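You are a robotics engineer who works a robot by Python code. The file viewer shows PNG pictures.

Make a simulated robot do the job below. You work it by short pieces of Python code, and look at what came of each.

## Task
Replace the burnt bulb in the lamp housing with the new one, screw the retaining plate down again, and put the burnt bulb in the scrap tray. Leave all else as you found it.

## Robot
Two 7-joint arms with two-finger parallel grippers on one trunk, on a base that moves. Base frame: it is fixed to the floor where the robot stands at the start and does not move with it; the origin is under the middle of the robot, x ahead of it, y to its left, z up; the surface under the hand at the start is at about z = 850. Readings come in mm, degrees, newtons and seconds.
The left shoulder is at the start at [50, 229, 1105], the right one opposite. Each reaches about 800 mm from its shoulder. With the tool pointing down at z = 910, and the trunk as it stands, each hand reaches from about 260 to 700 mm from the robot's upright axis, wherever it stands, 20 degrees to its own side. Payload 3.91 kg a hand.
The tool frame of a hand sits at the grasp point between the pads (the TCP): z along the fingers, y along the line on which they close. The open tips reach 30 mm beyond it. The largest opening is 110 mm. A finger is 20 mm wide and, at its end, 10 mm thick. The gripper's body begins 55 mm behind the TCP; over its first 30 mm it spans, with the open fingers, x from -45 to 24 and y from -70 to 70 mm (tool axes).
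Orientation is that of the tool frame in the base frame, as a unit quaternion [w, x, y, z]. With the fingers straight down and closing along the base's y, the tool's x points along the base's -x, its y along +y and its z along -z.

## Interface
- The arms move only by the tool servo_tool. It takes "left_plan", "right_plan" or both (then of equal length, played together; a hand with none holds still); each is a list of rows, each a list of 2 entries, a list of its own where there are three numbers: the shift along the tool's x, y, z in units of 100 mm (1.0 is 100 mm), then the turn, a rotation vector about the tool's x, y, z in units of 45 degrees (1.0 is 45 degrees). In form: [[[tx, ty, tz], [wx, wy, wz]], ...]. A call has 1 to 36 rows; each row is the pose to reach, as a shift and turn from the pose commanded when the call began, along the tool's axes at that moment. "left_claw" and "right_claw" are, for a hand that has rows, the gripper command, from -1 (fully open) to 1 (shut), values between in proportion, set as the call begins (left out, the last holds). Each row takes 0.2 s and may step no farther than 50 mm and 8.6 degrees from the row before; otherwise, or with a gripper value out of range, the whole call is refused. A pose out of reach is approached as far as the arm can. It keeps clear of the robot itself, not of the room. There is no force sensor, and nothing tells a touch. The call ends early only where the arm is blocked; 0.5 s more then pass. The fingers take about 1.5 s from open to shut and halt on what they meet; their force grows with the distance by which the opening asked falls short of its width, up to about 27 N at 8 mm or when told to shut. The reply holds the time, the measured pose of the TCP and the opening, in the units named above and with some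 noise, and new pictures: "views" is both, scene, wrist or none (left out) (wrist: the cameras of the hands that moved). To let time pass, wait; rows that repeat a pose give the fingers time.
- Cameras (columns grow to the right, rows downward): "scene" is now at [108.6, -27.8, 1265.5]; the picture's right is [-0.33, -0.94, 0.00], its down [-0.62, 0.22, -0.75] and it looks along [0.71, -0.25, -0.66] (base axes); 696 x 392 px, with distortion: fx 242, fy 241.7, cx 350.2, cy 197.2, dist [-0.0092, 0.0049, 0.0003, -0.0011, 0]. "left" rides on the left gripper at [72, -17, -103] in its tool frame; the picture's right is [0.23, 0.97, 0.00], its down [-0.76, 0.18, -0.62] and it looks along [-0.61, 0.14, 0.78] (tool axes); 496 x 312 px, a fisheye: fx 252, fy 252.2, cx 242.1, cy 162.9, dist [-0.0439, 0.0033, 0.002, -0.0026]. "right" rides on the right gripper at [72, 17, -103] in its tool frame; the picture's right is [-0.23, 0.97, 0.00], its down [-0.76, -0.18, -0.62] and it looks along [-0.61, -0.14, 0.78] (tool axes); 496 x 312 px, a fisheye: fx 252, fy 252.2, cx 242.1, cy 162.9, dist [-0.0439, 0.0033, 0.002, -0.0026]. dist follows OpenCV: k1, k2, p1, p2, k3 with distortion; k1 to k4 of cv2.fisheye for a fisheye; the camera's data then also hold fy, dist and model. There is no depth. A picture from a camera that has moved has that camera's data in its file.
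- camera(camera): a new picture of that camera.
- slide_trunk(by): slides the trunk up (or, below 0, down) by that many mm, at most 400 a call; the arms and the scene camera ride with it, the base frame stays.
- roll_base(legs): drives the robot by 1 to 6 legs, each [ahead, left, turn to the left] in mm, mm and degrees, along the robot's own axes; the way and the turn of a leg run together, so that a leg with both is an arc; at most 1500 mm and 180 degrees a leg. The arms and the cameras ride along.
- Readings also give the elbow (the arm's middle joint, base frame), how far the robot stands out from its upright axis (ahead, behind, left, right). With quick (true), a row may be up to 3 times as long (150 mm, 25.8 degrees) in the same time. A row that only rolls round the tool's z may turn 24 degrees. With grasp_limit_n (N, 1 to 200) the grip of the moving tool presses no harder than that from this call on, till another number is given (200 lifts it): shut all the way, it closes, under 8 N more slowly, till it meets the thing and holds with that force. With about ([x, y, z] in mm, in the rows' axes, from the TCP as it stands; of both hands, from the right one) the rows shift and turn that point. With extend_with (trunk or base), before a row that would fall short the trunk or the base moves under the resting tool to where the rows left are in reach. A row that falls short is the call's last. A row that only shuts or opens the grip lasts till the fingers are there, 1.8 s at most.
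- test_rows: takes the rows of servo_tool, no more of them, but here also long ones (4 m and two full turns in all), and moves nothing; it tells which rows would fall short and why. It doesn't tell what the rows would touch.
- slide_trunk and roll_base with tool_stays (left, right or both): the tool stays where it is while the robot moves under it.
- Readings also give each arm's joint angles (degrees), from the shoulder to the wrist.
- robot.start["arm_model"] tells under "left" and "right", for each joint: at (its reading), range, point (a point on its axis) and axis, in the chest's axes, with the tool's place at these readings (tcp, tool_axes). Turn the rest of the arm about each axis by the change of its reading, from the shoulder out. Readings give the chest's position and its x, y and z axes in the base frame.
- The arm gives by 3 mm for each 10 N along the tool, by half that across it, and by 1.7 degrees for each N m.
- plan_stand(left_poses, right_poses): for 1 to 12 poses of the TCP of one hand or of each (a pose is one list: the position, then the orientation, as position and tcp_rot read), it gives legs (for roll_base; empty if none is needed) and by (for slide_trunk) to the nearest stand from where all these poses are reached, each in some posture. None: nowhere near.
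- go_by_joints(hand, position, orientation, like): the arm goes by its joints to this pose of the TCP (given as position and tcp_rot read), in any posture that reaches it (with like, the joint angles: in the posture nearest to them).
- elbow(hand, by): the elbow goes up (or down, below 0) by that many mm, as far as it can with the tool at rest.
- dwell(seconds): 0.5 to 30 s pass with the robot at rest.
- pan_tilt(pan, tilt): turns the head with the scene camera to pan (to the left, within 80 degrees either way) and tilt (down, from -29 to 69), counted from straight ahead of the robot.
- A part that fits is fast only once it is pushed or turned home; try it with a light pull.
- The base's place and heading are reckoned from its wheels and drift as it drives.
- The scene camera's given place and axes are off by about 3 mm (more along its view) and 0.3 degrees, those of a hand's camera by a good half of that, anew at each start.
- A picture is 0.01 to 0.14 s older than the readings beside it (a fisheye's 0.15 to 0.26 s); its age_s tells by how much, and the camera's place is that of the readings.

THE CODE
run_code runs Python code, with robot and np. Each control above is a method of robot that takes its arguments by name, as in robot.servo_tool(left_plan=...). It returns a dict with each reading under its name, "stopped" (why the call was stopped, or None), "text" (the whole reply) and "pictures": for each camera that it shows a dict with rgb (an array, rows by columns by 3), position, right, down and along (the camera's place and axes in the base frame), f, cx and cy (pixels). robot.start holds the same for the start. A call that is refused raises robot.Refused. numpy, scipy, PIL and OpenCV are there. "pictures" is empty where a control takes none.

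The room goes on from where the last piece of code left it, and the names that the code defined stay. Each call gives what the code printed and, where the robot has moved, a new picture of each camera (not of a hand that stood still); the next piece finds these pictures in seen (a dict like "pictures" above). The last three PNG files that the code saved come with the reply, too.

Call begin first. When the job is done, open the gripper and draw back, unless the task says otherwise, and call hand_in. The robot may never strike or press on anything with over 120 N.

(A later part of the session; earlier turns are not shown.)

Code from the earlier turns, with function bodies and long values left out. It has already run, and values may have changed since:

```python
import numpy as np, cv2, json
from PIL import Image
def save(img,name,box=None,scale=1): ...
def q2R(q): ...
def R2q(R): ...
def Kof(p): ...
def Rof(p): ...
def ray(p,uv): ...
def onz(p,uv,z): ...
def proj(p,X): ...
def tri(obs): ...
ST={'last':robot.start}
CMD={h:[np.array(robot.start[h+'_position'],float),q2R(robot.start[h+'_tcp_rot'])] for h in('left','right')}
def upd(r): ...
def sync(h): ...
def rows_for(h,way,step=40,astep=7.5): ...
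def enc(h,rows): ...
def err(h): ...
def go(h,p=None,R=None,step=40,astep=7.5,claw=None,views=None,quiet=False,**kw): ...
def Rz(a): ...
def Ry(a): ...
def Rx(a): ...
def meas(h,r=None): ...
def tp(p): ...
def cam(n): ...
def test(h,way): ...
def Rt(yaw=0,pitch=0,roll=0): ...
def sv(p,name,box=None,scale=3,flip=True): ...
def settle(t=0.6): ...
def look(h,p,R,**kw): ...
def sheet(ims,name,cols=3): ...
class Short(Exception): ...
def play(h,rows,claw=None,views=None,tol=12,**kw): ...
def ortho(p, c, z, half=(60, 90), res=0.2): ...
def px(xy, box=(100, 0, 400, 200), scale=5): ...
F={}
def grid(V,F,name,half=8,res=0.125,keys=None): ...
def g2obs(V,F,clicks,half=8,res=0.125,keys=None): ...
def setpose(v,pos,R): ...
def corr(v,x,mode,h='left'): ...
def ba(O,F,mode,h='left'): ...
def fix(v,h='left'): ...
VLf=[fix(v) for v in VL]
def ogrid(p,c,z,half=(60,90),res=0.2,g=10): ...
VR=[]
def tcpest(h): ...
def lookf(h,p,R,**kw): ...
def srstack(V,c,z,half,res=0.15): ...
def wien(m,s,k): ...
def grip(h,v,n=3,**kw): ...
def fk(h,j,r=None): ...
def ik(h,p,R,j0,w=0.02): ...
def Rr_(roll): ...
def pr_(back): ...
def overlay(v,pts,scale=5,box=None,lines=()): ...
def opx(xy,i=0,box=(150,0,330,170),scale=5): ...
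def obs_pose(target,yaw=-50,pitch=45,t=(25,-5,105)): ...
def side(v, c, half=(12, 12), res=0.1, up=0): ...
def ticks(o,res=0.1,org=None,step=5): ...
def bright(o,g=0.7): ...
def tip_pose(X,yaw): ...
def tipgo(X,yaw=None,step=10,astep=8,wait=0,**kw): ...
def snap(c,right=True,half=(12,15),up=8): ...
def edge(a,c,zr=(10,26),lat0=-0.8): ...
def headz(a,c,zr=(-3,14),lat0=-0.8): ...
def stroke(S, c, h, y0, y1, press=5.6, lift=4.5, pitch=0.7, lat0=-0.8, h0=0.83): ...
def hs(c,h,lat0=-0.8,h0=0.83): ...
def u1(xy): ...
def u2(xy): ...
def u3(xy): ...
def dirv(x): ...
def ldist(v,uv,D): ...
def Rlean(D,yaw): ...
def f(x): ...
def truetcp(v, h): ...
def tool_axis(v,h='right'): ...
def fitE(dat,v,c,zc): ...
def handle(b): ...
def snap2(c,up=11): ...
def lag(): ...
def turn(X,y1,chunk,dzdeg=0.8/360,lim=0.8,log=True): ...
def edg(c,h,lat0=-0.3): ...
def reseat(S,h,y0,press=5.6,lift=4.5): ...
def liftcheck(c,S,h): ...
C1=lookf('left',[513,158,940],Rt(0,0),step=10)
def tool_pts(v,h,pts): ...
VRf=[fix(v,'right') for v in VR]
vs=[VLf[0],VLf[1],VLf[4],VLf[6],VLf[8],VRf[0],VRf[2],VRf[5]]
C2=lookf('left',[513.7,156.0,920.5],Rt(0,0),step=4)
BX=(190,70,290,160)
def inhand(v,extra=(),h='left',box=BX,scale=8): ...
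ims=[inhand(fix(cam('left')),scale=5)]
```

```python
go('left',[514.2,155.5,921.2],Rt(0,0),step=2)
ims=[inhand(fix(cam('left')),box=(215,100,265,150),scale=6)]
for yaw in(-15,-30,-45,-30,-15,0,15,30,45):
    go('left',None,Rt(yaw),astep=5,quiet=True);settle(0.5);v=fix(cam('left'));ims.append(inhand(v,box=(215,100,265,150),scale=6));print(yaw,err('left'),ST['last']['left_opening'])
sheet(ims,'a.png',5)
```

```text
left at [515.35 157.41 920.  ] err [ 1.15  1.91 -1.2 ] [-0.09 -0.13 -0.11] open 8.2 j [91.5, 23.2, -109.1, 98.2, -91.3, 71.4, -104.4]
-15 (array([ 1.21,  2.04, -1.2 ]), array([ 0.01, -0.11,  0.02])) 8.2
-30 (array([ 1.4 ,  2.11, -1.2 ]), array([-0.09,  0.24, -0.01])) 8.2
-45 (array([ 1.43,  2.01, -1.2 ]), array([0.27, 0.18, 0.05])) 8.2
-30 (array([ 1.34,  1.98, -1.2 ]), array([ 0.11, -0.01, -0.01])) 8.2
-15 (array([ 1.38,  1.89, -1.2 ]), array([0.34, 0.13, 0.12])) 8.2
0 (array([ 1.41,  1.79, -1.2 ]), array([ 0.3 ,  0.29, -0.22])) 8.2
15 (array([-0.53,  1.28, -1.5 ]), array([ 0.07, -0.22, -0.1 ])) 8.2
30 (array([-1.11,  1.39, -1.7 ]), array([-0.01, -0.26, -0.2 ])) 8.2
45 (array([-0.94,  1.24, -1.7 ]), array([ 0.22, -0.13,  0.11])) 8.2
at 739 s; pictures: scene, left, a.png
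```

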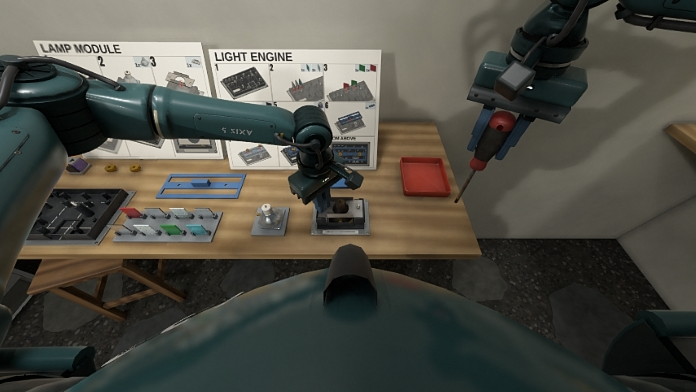

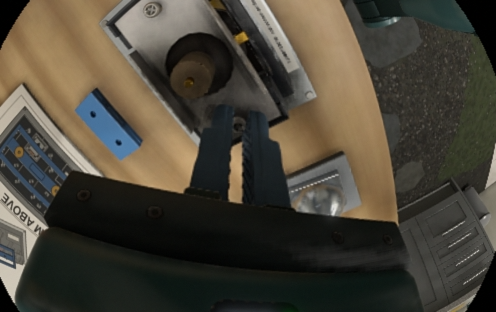

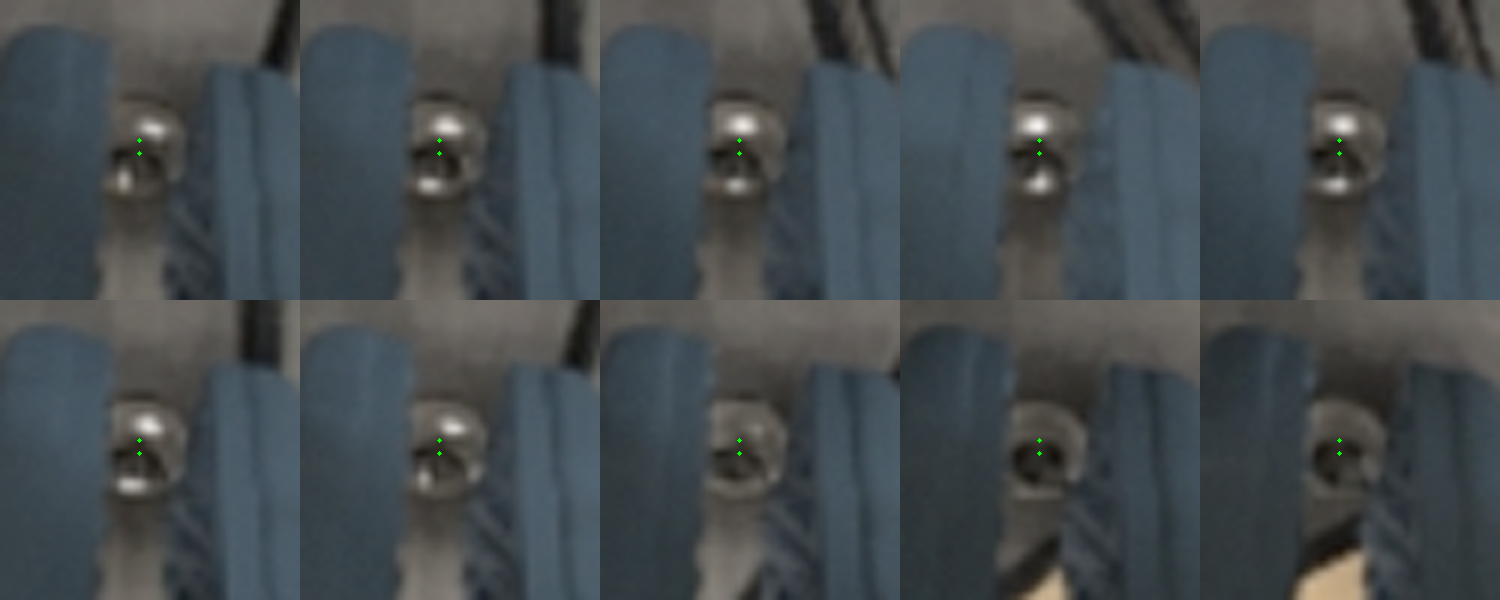

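```python
ims=[]
for z in(922.5,924,925.5):
    v=lookf('left',[514.2,155.5,z],Rt(45),step=1.5);ims.append(inhand(v,scale=5));print(ST['last']['left_opening'],truetcp(v,'left')[0])
sheet(ims,'a.png',4)
```

```text
at [514.   156.16 921.1 ] err [-0.2   0.66 -1.4 ] [ 0.22 -0.13  0.11] [91.0, 23.2, -108.7, 98.2, -91.9, 71.9, -59.2]
8.2 [514.22 155.56 922.27]
at [513.09 156.04 923.3 ] err [-1.11  0.54 -0.7 ] [ 0.22 -0.13  0.11] [91.2, 23.2, -108.5, 98.3, -91.7, 72.0, -59.2]
8.2 [513.52 156.57 924.35]
at [513.77 156.5  924.7 ] err [-0.43  1.   -0.8 ] [ 0.22 -0.13  0.11] [91.3, 23.3, -108.5, 98.3, -91.6, 72.1, -59.2]
8.2 [513.77 156.41 925.65]
at 742 s; pictures: scene, left, a.png
```

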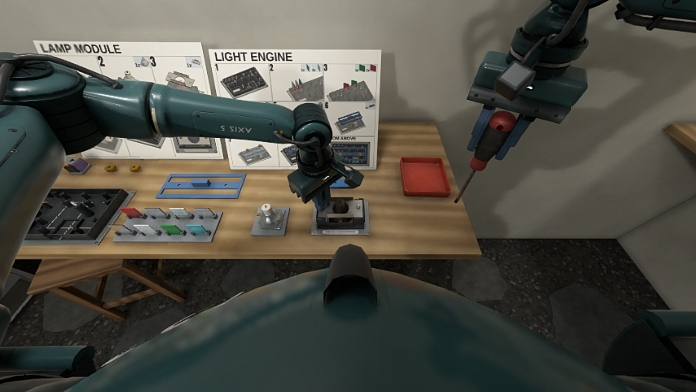

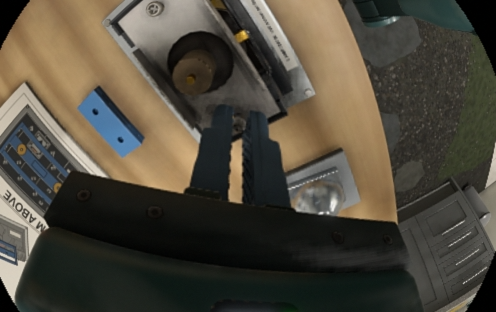

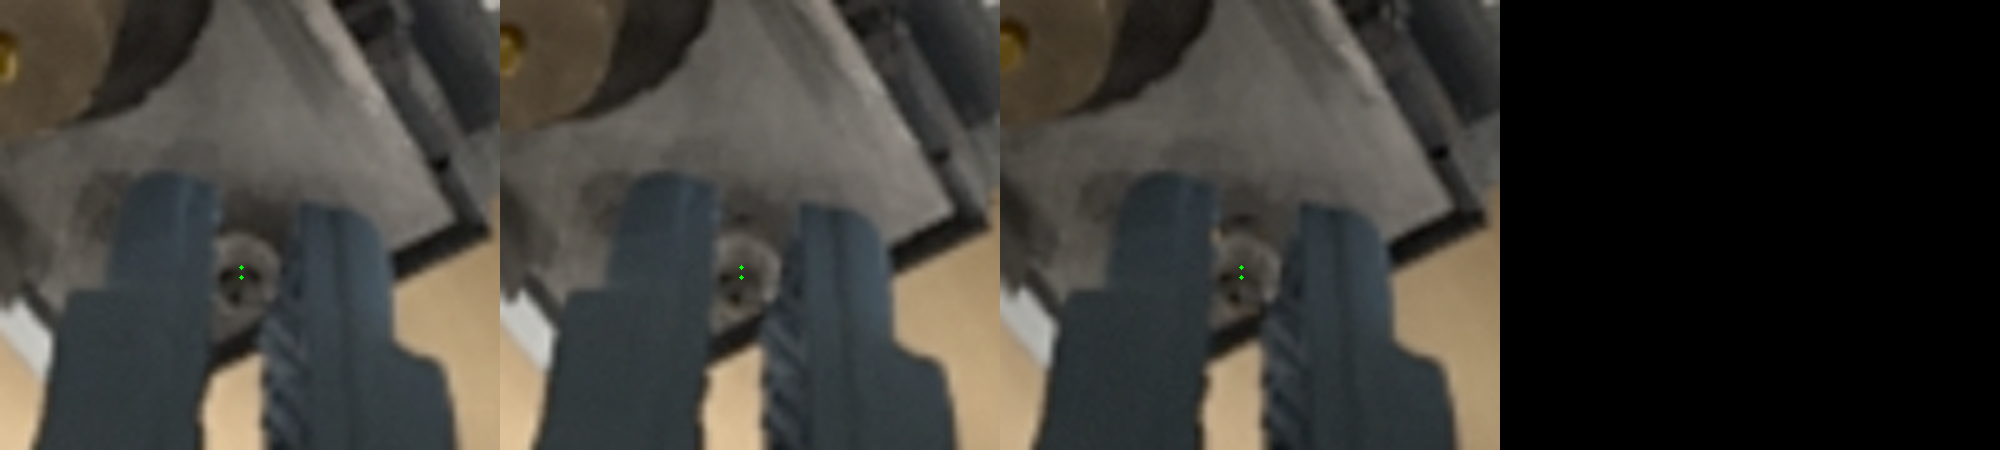

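```python
ims=[]
for z in(928,931,935,945):
    v=lookf('left',[514.2,155.5,z],Rt(45),step=1.5);ims.append(inhand(v,box=(210,75,270,150),scale=8));print(ST['last']['left_opening'],truetcp(v,'left')[0])
sheet(ims,'a.png',4)
```

```text
at [514.03 156.38 927.9 ] err [-0.17  0.88 -0.1 ] [ 0.22 -0.13  0.11] [91.6, 23.2, -108.2, 98.4, -91.3, 72.5, -59.2]
8.2 [514.45 156.13 928.93]
at [513.62 155.48 929.4 ] err [-0.58 -0.02 -1.6 ] [ 0.22 -0.13  0.11] [91.8, 23.4, -108.1, 98.5, -91.1, 72.7, -59.2]
8.2 [514.33 155.39 929.9 ]
at [514.34 158.42 933.3 ] err [ 0.14  2.92 -1.7 ] [ 0.22 -0.13  0.11] [92.2, 23.6, -107.8, 98.8, -90.8, 73.0, -59.3]
8.2 [513.99 157.66 934.04]
at [514.18 155.69 944.5 ] err [-0.02  0.19 -0.5 ] [ 0.22 -0.13  0.11] [93.1, 23.7, -107.1, 99.1, -89.8, 74.0, -59.3]
8.2 [514.27 155.8  944.9 ]
at 749 s; pictures: scene, left, a.png
```

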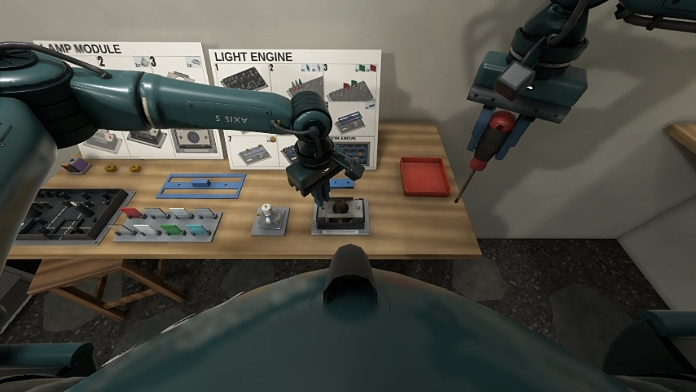

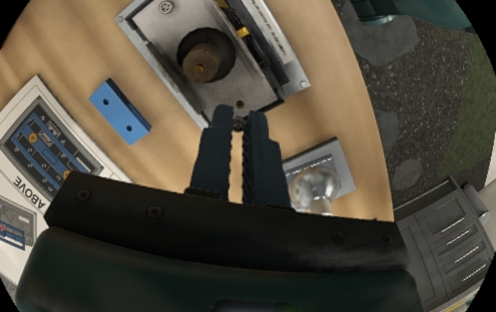

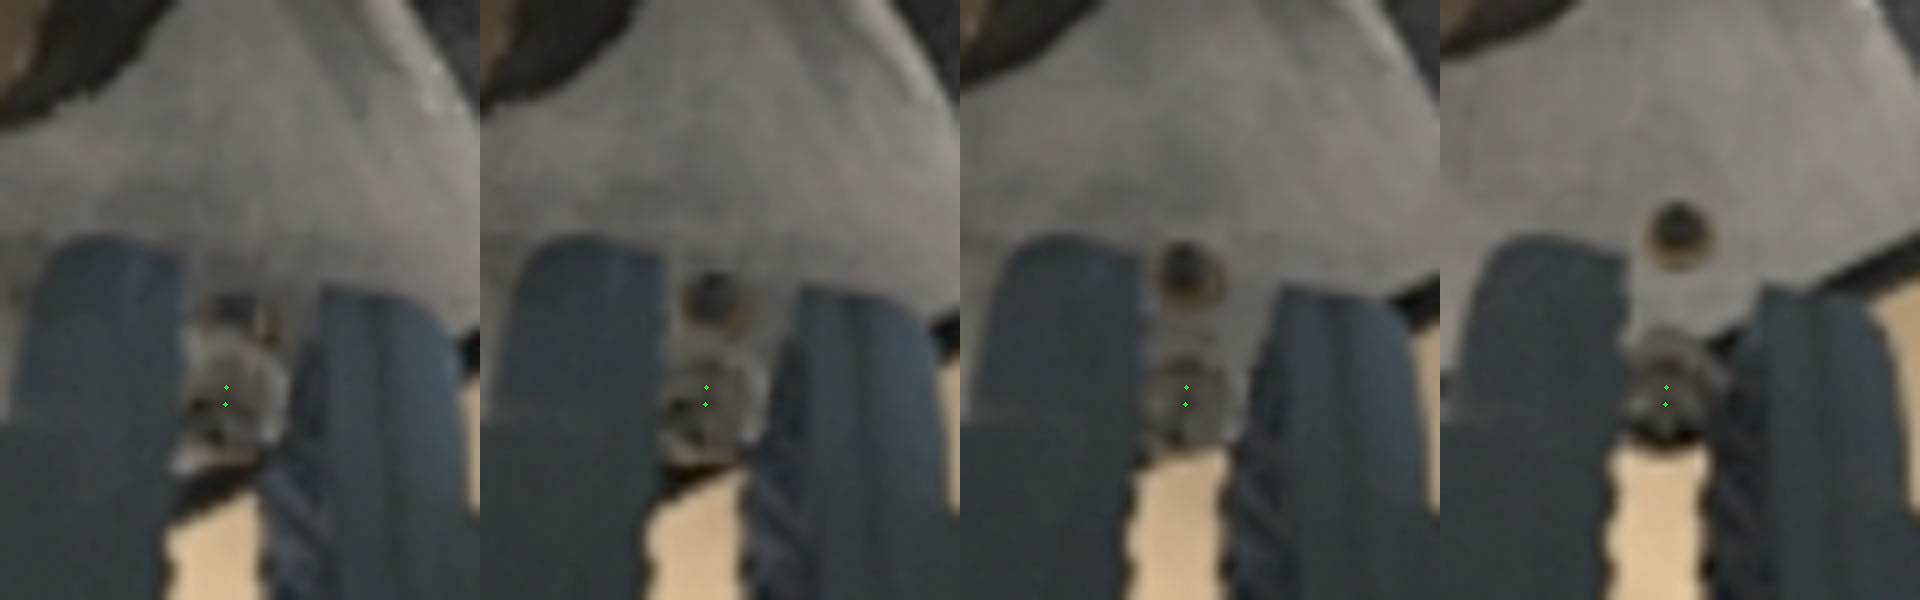

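```python
go('left',[560,145,950],Rt(0),step=20)
print(F['hL'],F['hR'])
def darkblob(v,X,half=6,res=0.1,mask=None):
    o=ortho(v,X,X[2],(half,half),res).astype(float);g=o[...,2]
    bg=np.percentile(g,75);m=(g<0.5*(bg+g.min())).astype(np.uint8);n,lab,st,ce=cv2.connectedComponentsWithStats(m)
    i=1+np.argmin(np.linalg.norm(ce[1:]-half/res,axis=1));return X+np.array([half-ce[i][1]*res,half-ce[i][0]*res,0]),2*np.sqrt(st[i,4]/np.pi)*res
def intool(v,X,h='left'):
    p,R=truetcp(v,h);return R.T@(np.array(X)-p)
def ray_tool(v,uv,z,h='left'):
    p,R=truetcp(v,h);o=R.T@(v['position']-p);d=R.T@ray(v,uv);return o+d*(z-o[2])/d[2]
ims=[]
for z in(935,915,905):
    v=lookf('left',[618.3,129.6,z],Rt(0),step=10);ims.append(inhand(v,[F['hL']],box=(210,75,270,150),scale=8))
    b=darkblob(v,F['hR']);print(b,intool(v,b[0]))
sheet(ims,'a.png',4)
```

```text
left at [558.21 147.74 948.7 ] err [-1.79  2.74 -1.3 ] [ 0.   -0.   -0.11] open 8.2 j [91.6, 19.7, -104.6, 86.9, -87.6, 76.1, -112.7]
[618.32 130.8  860.07] [618.16  96.76 859.53]
at [616.83 131.56 932.7 ] err [-1.47  1.96 -2.3 ] [ 0.   -0.    0.01] [88.1, 10.9, -103.5, 66.5, -86.2, 76.5, -123.9]
(array([617.89,  96.4 , 859.53]), np.float64(5.520992184468277)) [ -0.35 -34.43  74.69]
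at [616.97 131.19 913.8 ] err [-1.33  1.59 -1.2 ] [ 0.   -0.    0.01] [86.1, 10.4, -104.3, 65.4, -87.2, 74.8, -124.1]
(array([618.31,  96.02, 859.53]), np.float64(5.684612532563538)) [ -1.14 -34.57  54.92]
at [616.39 131.29 903.  ] err [-1.91  1.69 -2.  ] [ 0.   -0.    0.01] [85.1, 10.0, -104.6, 64.5, -87.7, 74.0, -124.5]
(array([617.9 ,  96.44, 859.53]), np.float64(5.537111903982321)) [ -0.71 -34.33  44.39]
at 755 s; pictures: scene, left, a.png
```

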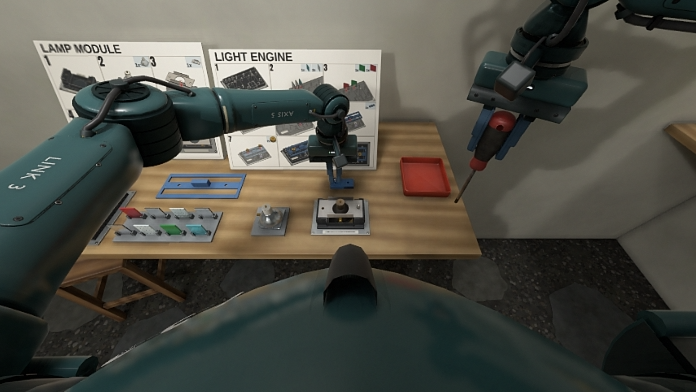

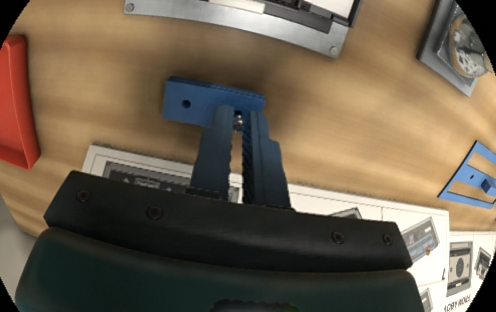

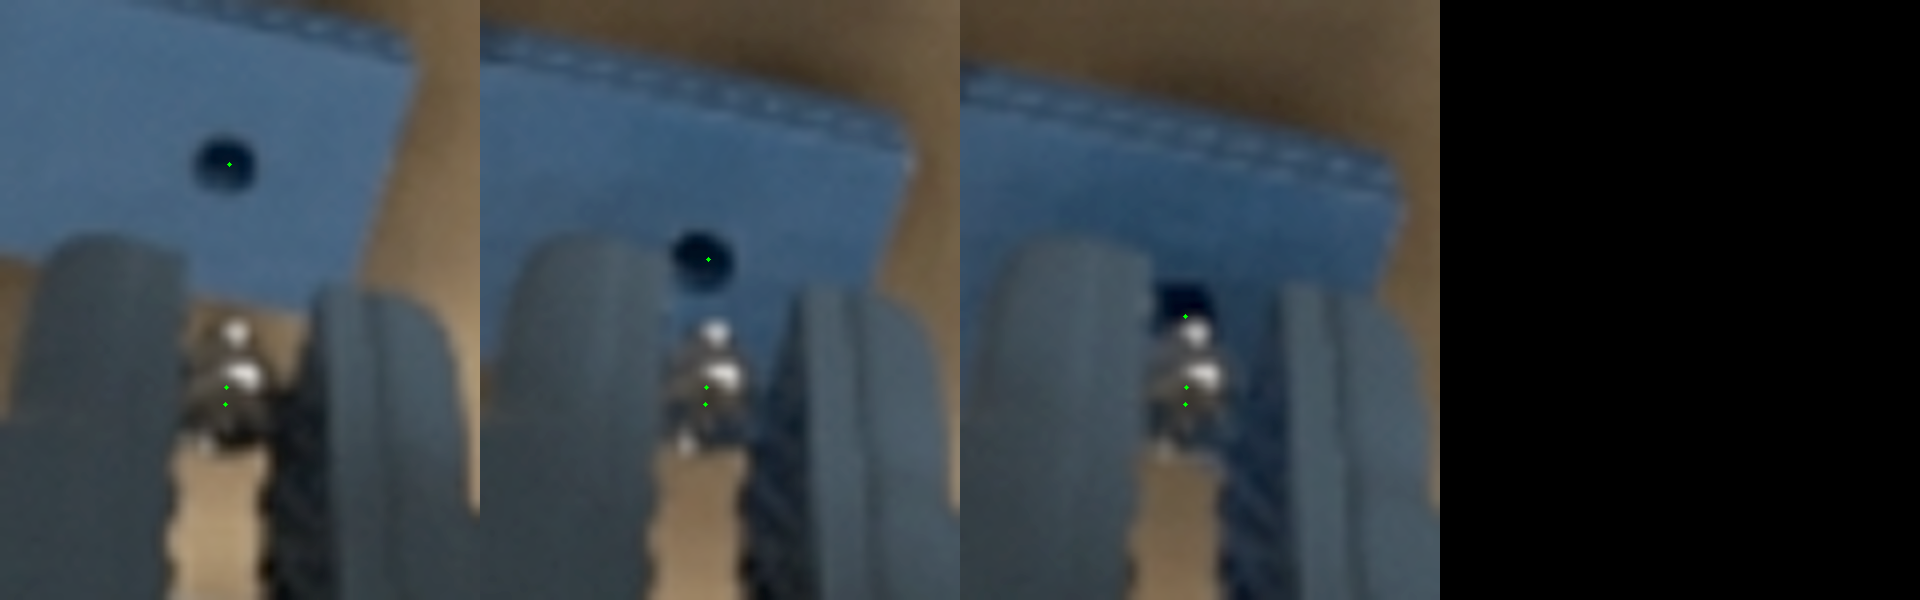

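```python
ims=[]
for z in(901,898,896,894.5):
    v=lookf('left',[619.6,129.3,z],Rt(0),step=2);ims.append(inhand(v,box=(210,75,270,150),scale=8))
    b=darkblob(v,F['hR']);print(z,truetcp(v,'left')[0],intool(v,b[0]),proj(v,b[0]))
sheet(ims,'a.png',4)
```

```text
at [619.66 131.12 899.8 ] err [ 0.06  1.82 -1.2 ] [ 0.   -0.    0.01] [84.6, 9.5, -104.7, 63.3, -87.8, 73.8, -125.1]
901 [620.44 130.62 900.3 ] [  1.43 -33.78  40.8 ] [186.11 103.  ]
at [620.73 130.24 896.7 ] err [ 1.13  0.94 -1.3 ] [ 0.   -0.    0.01] [84.4, 9.4, -104.7, 63.0, -87.9, 73.6, -125.2]
898 [621.28 129.81 897.87] [  1.35 -33.8   38.39] [185.34 104.75]
at [619.69 130.17 893.5 ] err [ 0.09  0.87 -2.5 ] [ 0.   -0.    0.01] [84.1, 9.3, -104.8, 62.9, -88.0, 73.3, -125.1]
896 [619.73 130.01 895.18] [  1.15 -33.79  35.7 ] [184.47 106.94]
at [618.74 129.28 893.4 ] err [-0.86 -0.02 -1.1 ] [ 0.   -0.    0.01] [84.0, 9.2, -104.9, 62.8, -88.1, 73.2, -125.2]
894.5 [619.56 129.41 894.25] [  1.   -33.67  34.74] [184.34 107.87]
at 760 s; pictures: scene, left, a.png
```

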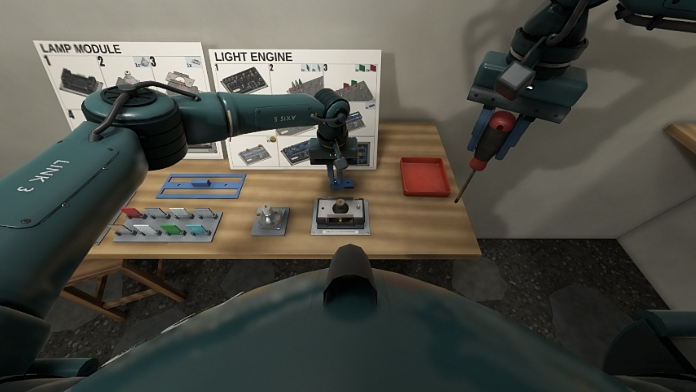

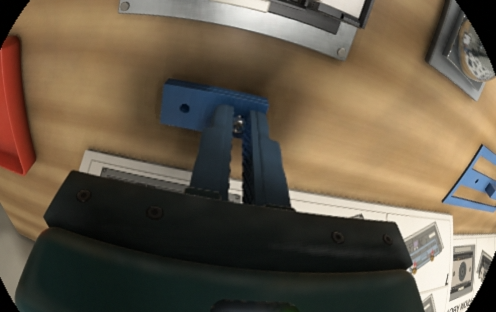

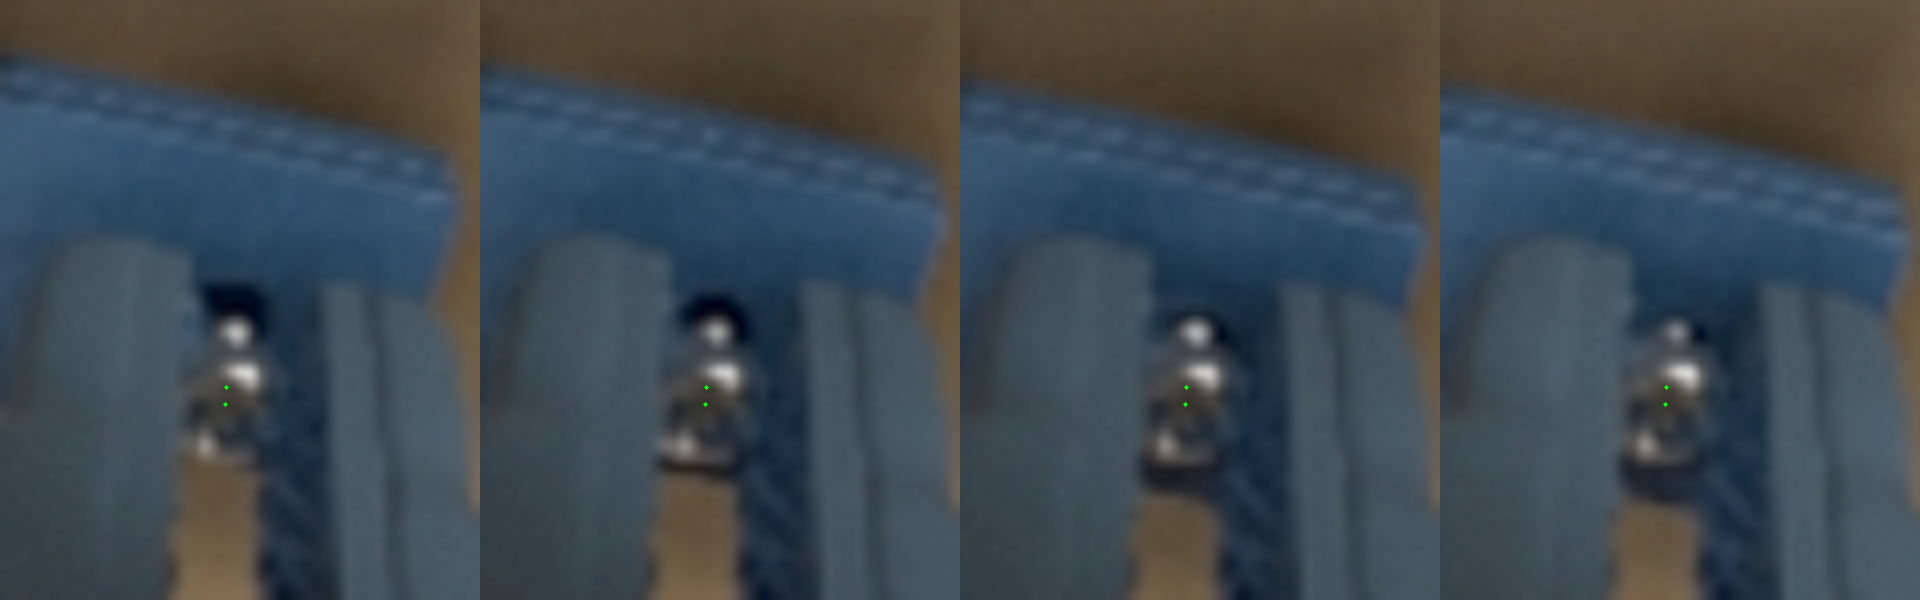

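```python
ims=[]
for z in(893,891.7,890.4,889.2):
    v=lookf('left',[619.5,129.4,z],Rt(0),step=2);ims.append(inhand(v,box=(210,75,270,150),scale=8))
    b=darkblob(v,F['hR']);print(z,truetcp(v,'left')[0],intool(v,b[0]),proj(v,b[0]))
sheet(ims,'a.png',4)
```

```text
at [619.3  131.52 891.1 ] err [-0.2   2.12 -1.9 ] [ 0.   -0.    0.01] [83.8, 9.3, -105.0, 62.8, -88.2, 73.1, -125.3]
893 [619.7  130.94 891.94] [  1.16 -34.67  32.44] [182.03 109.07]
at [619.65 131.44 891.  ] err [ 0.15  2.04 -0.7 ] [-0.02  0.11  0.01] [83.7, 9.1, -104.9, 62.4, -88.1, 73.2, -125.5]
891.7 [620.07 130.9  891.88] [  1.57 -34.5   32.39] [182.36 108.56]
at [619.55 131.4  891.  ] err [0.05 2.   0.6 ] [ 0.   -0.    0.01] [83.7, 9.2, -104.9, 62.5, -88.2, 73.1, -125.4]
890.4 [619.94 130.82 891.86] [  1.51 -34.43  32.36] [182.45 108.7 ]
at [619.59 131.31 891.  ] err [0.09 1.91 1.8 ] [ 0.   -0.    0.01] [83.7, 9.2, -104.9, 62.5, -88.2, 73.0, -125.4]
889.2 [619.97 130.77 891.81] [  1.53 -34.37  32.32] [182.53 108.7 ]
at 764 s; pictures: scene, a.png
```

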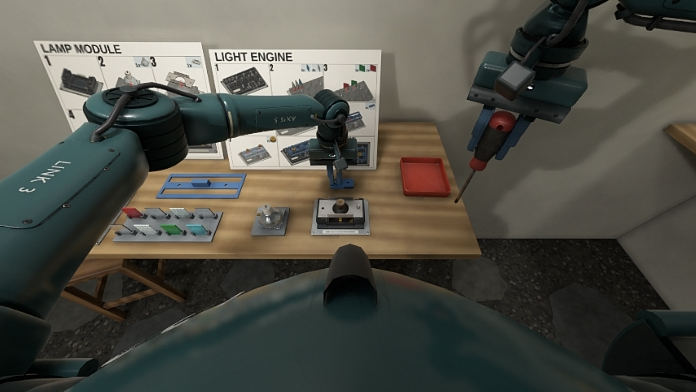

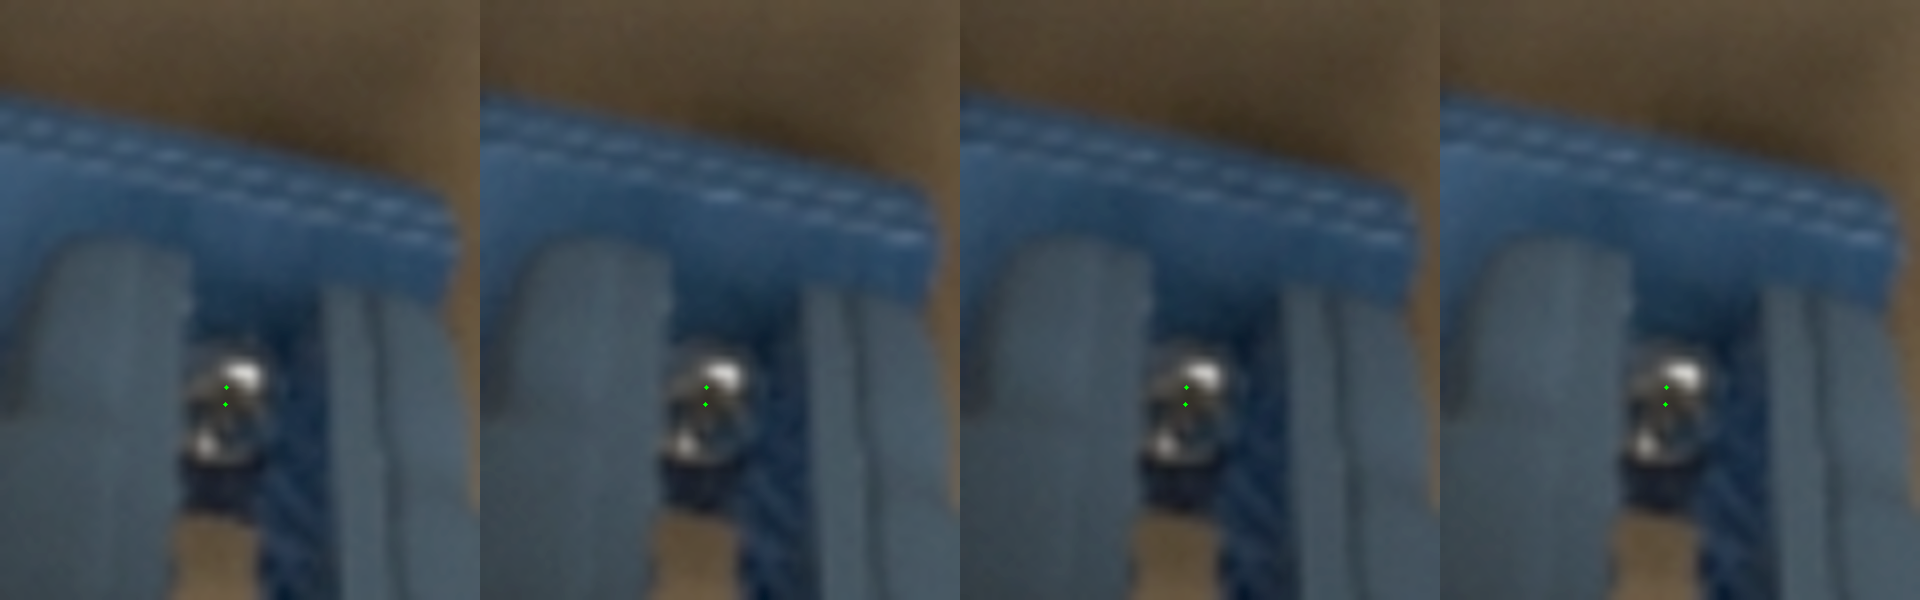

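```python
go('left',[619.5,129.6,892.6],Rt(0),step=2)
grip('left',0.68,4);settle();ims=[inhand(fix(cam('left')),box=(200,75,280,150),scale=6)]
v=lookf('left',[619.5,129.6,905],Rt(0),step=4);ims.append(inhand(v,box=(200,75,280,150),scale=6))
v=lookf('left',[590,120,935],Rt(0),step=15);ims.append(inhand(v,box=(200,95,280,170),scale=6))
sheet(ims,'a.png',3)
```

```text
left at [619.5  131.27 891.  ] err [-0.    1.67 -1.6 ] [ 0.   -0.    0.01] open 8.2 j [83.8, 9.2, -104.9, 62.6, -88.2, 73.1, -125.4]
left opening 17.4
at [620.17 132.05 903.8 ] err [ 0.67  2.45 -1.2 ] [ 0.   -0.    0.01] [85.0, 9.6, -104.4, 63.5, -87.6, 74.3, -125.1]
at [591.31 121.86 933.1 ] err [ 1.31  1.86 -1.9 ] [ 0.   -0.    0.01] [88.9, 12.1, -104.8, 73.9, -86.8, 75.4, -117.8]
at 770 s; pictures: scene, left, a.png
```

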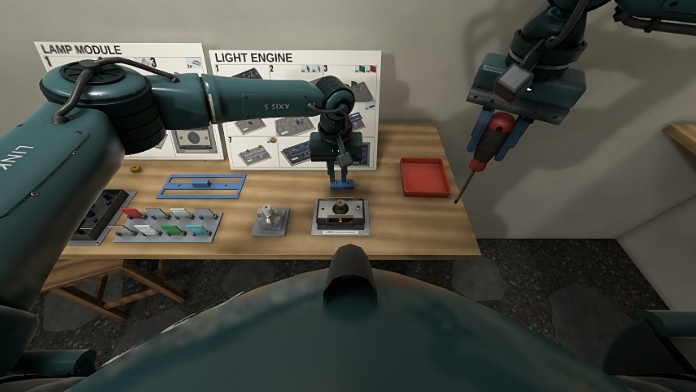

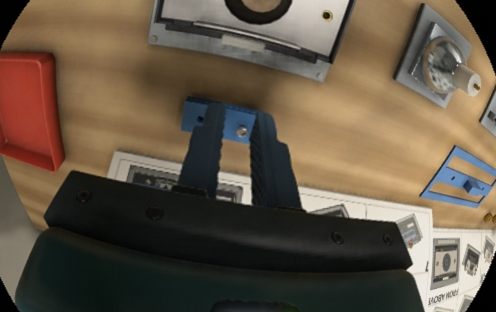

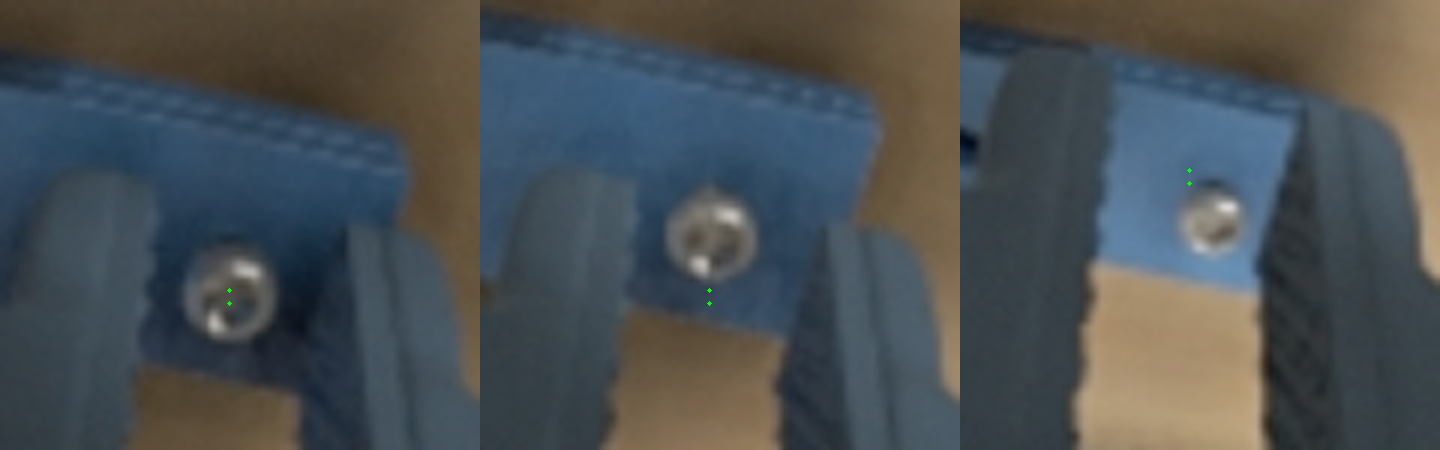

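```python
go('left',[560,90,955],Rt(0),step=20)
go('left',[512.4,71.8,950],Rt(0),step=20)
ims=[]
for z in(935,923):
    v=lookf('left',[512.4,71.8,z],Rt(0),step=6);ims.append(inhand(v,[F['sR']*[1,1,0]+[0,0,892.5]]));print(truetcp(v,'left')[0])
sheet(ims,'a.png',2)
```

```text
left at [560.7   90.84 951.7 ] err [ 0.7   0.84 -3.3 ] [0.11 0.02 0.01] open 17.4 j [91.0, 9.8, -103.7, 79.2, -86.5, 76.9, -110.5]
left at [512.11  72.88 948.1 ] err [-0.29  1.08 -1.9 ] [ 0.   -0.    0.01] open 17.4 j [91.2, 9.5, -104.3, 88.7, -88.5, 76.0, -100.4]
at [511.94  72.49 932.3 ] err [-0.46  0.69 -2.7 ] [ 0.13 -0.09  0.12] [89.7, 9.3, -105.3, 88.0, -89.7, 74.7, -100.6]
[512.72  72.26 934.05]
at [512.18  72.69 921.5 ] err [-0.22  0.89 -1.5 ] [0.23 0.04 0.12] [88.6, 9.0, -106.0, 87.3, -90.6, 73.8, -100.7]
[512.01  72.76 923.07]
at 775 s; pictures: scene, left, a.png
```

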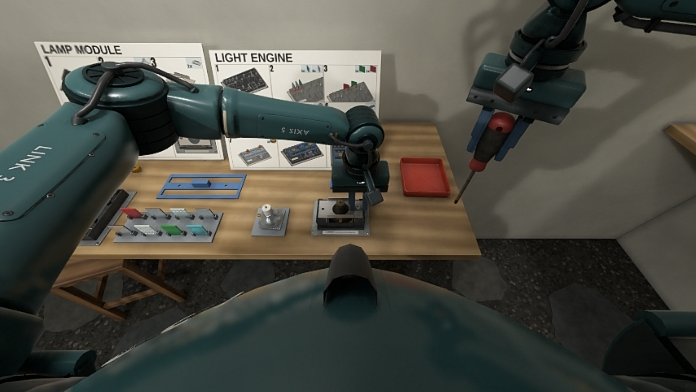

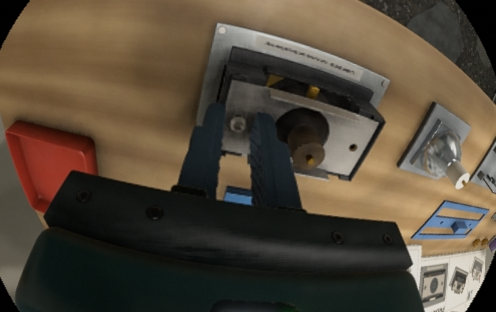

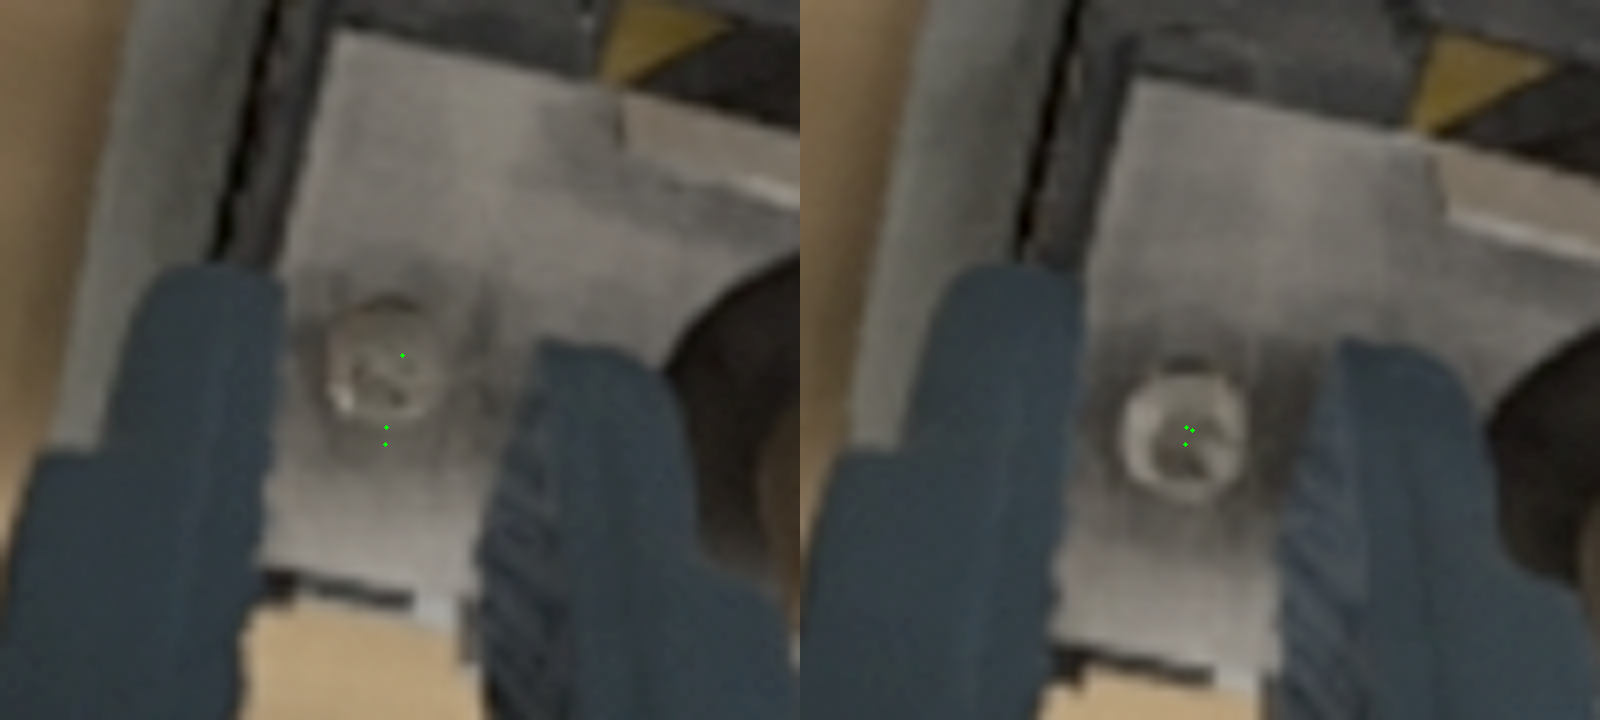

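```python
go('left',[512.6,71.7,920.8],Rt(0),step=2)
grip('left',1,6);settle();v=fix(cam('left'));ims=[inhand(v,scale=5)];z0=truetcp(v,'left')[0][2];print(z0)
for z in(922.5,924.5,927):
    v=lookf('left',[512.6,71.7,z],Rt(0),step=1.5);ims.append(inhand(v,scale=5));zt=truetcp(v,'left')[0];print(ST['last']['left_opening'],zt)
    if z>924 and zt[2]-z0<1.5: print('holds');break
sheet(ims,'a.png',4)
```

```text
left at [512.35  72.54 919.8 ] err [-0.25  0.84 -1.  ] [ 0.13 -0.09  0.12] open 17.3 j [88.4, 8.9, -106.1, 87.1, -90.8, 73.7, -100.7]
left opening 8.1
921.0594368666668
at [513.8   73.51 920.8 ] err [ 1.2   1.81 -1.7 ] [ 0.13 -0.09  0.12] [88.5, 9.0, -106.0, 87.2, -90.7, 73.8, -100.8]
8.1 [513.83  72.1  921.58]
at [512.81  73.88 922.6 ] err [ 0.21  2.18 -1.9 ] [ 0.13 -0.09  0.12] [88.7, 9.1, -105.8, 87.3, -90.5, 74.0, -100.7]
8.1 [513.37  73.26 923.4 ]
at [512.1   74.37 925.6 ] err [-0.5   2.67 -1.4 ] [ 0.13 -0.09  0.12] [88.9, 9.1, -105.7, 87.5, -90.4, 74.1, -100.7]
8.1 [512.75  73.15 926.72]
at 782 s; pictures: scene, left, a.png
```

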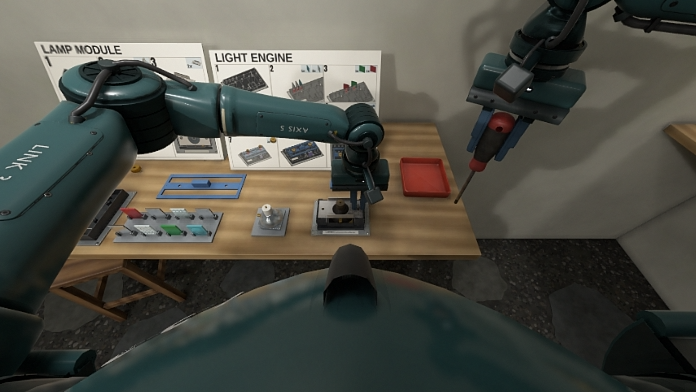

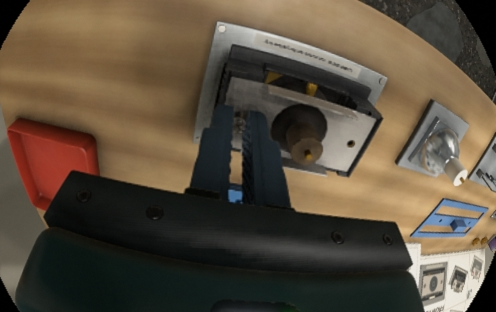

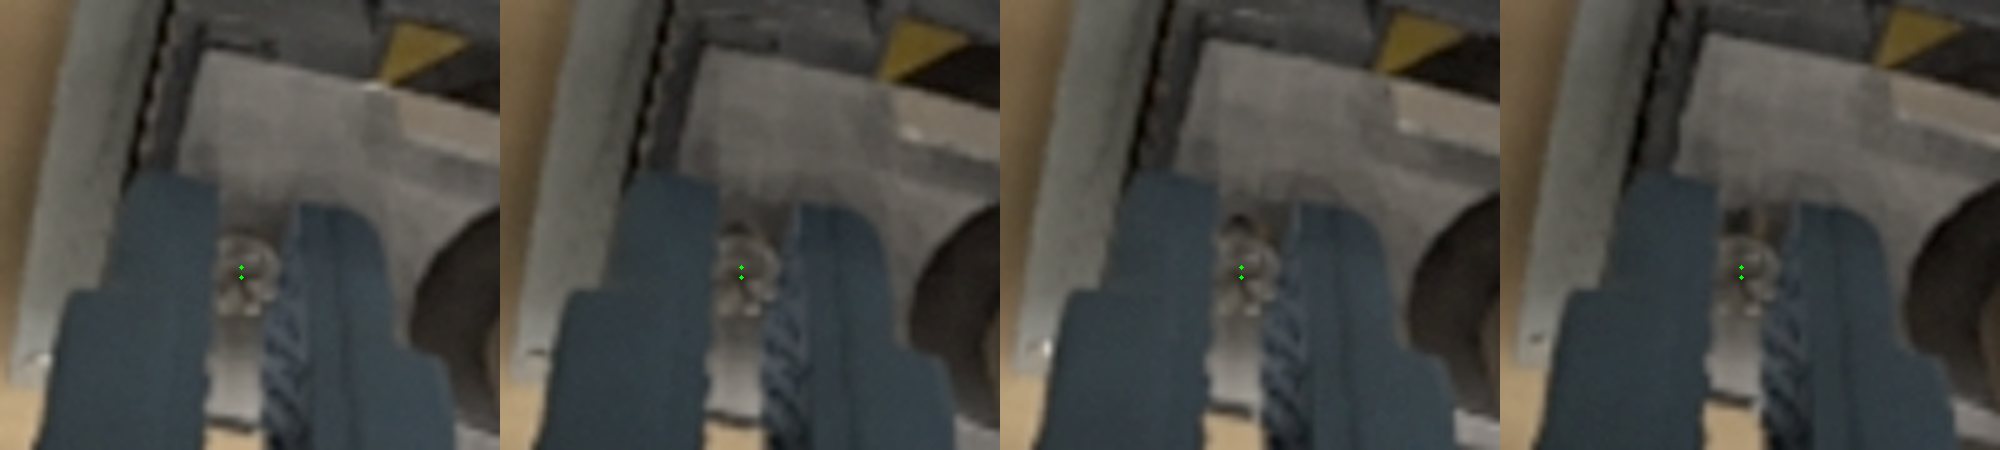

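```python
go('left',[512.6,71.7,950],Rt(0),step=6,quiet=True)
go('left',[619.3,95.4,945],Rt(0),step=20,quiet=True)
ims=[]
for z in(920,912,903):
    v=lookf('left',[619.3,95.4,z],Rt(0),step=6);ims.append(inhand(v,[F['hR']],box=(210,75,270,150),scale=8))
    if z>905: b=darkblob(v,F['hR'],half=4.5);print(b,intool(v,b[0]))
sheet(ims,'a.png',3)
```

```text
at [618.47  97.6  918.3 ] err [-0.83  2.2  -1.7 ] [ 0.13 -0.09  0.12] [85.6, 4.4, -103.3, 59.6, -86.9, 76.1, -124.0]
(array([618.31,  96.68, 859.53]), np.float64(5.595441037580295)) [ 0.58 -0.26 60.39]
at [618.69  95.87 910.3 ] err [-0.61  0.47 -1.7 ] [ 0.13 -0.09  0.12] [84.7, 4.1, -103.6, 59.0, -87.3, 75.3, -124.1]
(array([618.59,  96.28, 859.53]), np.float64(5.487450704378729)) [-0.01  0.28 52.06]
at [618.82  96.66 903.1 ] err [-0.48  1.26  0.1 ] [ 0.13 -0.09  0.12] [83.9, 3.8, -103.9, 58.3, -87.7, 74.6, -124.4]
at 789 s; pictures: scene, left, a.png
```

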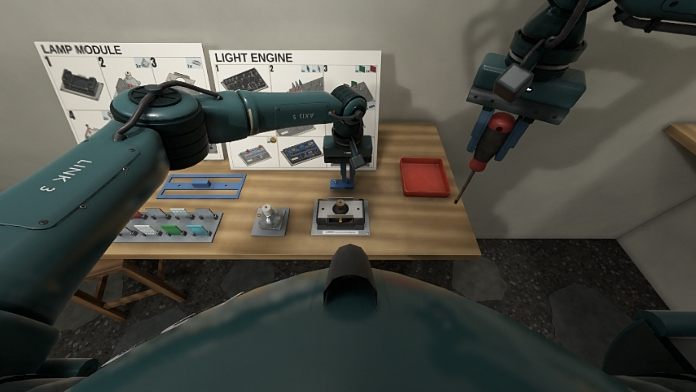

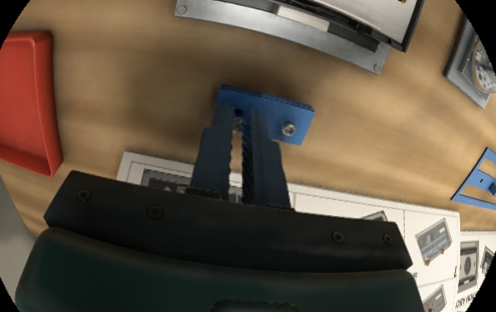

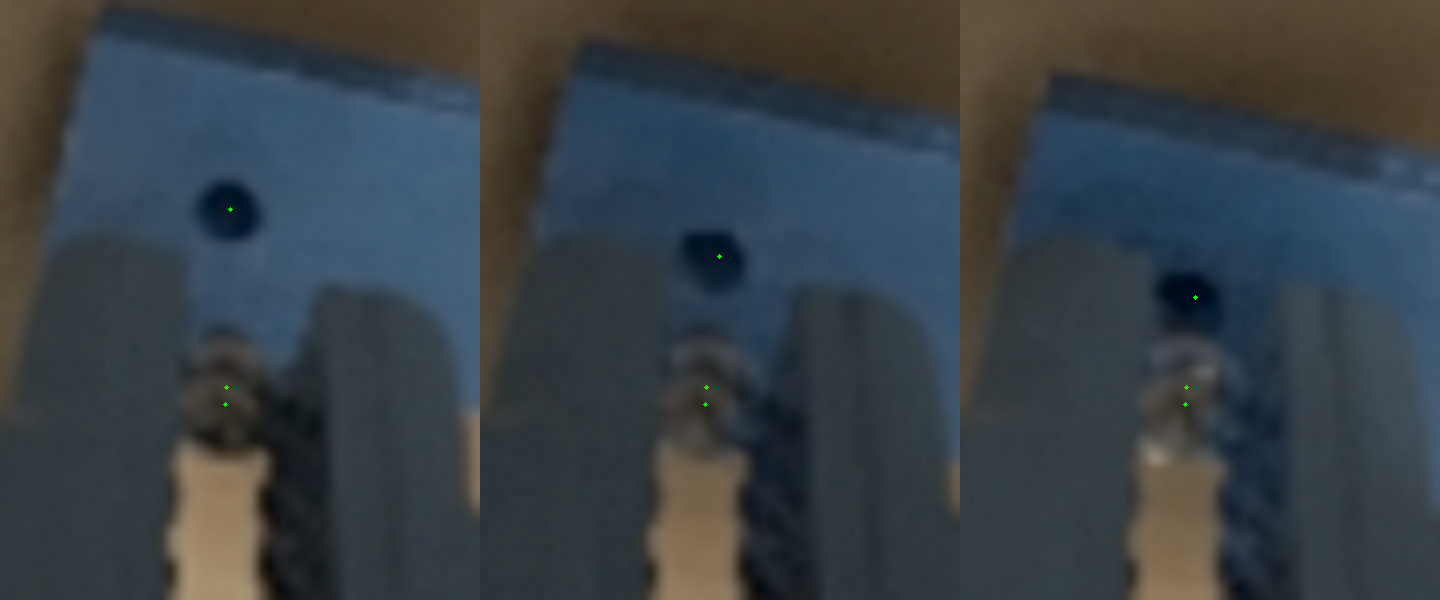

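```python
ims=[]
for z in(899,896.5,894.5,893,891.8):
    v=lookf('left',[619.3,95.6,z],Rt(0),step=2);ims.append(inhand(v,box=(210,75,270,150),scale=6));print(z,truetcp(v,'left')[0])
sheet(ims,'a.png',5)
```

```text
at [619.16  96.9  897.6 ] err [-0.14  1.3  -1.4 ] [ 0.13 -0.09  0.12] [83.4, 3.6, -104.1, 57.7, -87.9, 74.3, -124.6]
899 [619.39  96.4  899.56]
at [618.67  96.19 894.7 ] err [-0.63  0.59 -1.8 ] [ 0.13 -0.09  0.12] [83.2, 3.5, -104.2, 57.5, -87.9, 74.1, -124.8]
896.5 [619.54  95.95 895.65]
at [619.12  96.99 891.7 ] err [-0.18  1.39 -2.8 ] [ 0.13 -0.09  0.12] [82.9, 3.4, -104.3, 57.2, -88.1, 73.9, -124.8]
894.5 [619.8   96.23 893.53]
at [618.49  96.12 891.9 ] err [-0.81  0.52 -1.1 ] [ 0.13 -0.09  0.12] [82.8, 3.3, -104.3, 57.1, -88.1, 73.8, -124.9]
893 [618.54  95.34 892.88]
at [618.65  95.96 891.8 ] err [-0.65  0.36 -0.  ] [0.21 0.15 0.12] [82.7, 3.1, -104.2, 56.6, -87.9, 73.9, -125.2]
891.8 [619.45  96.25 892.78]
at 795 s; pictures: scene, left, a.png
```

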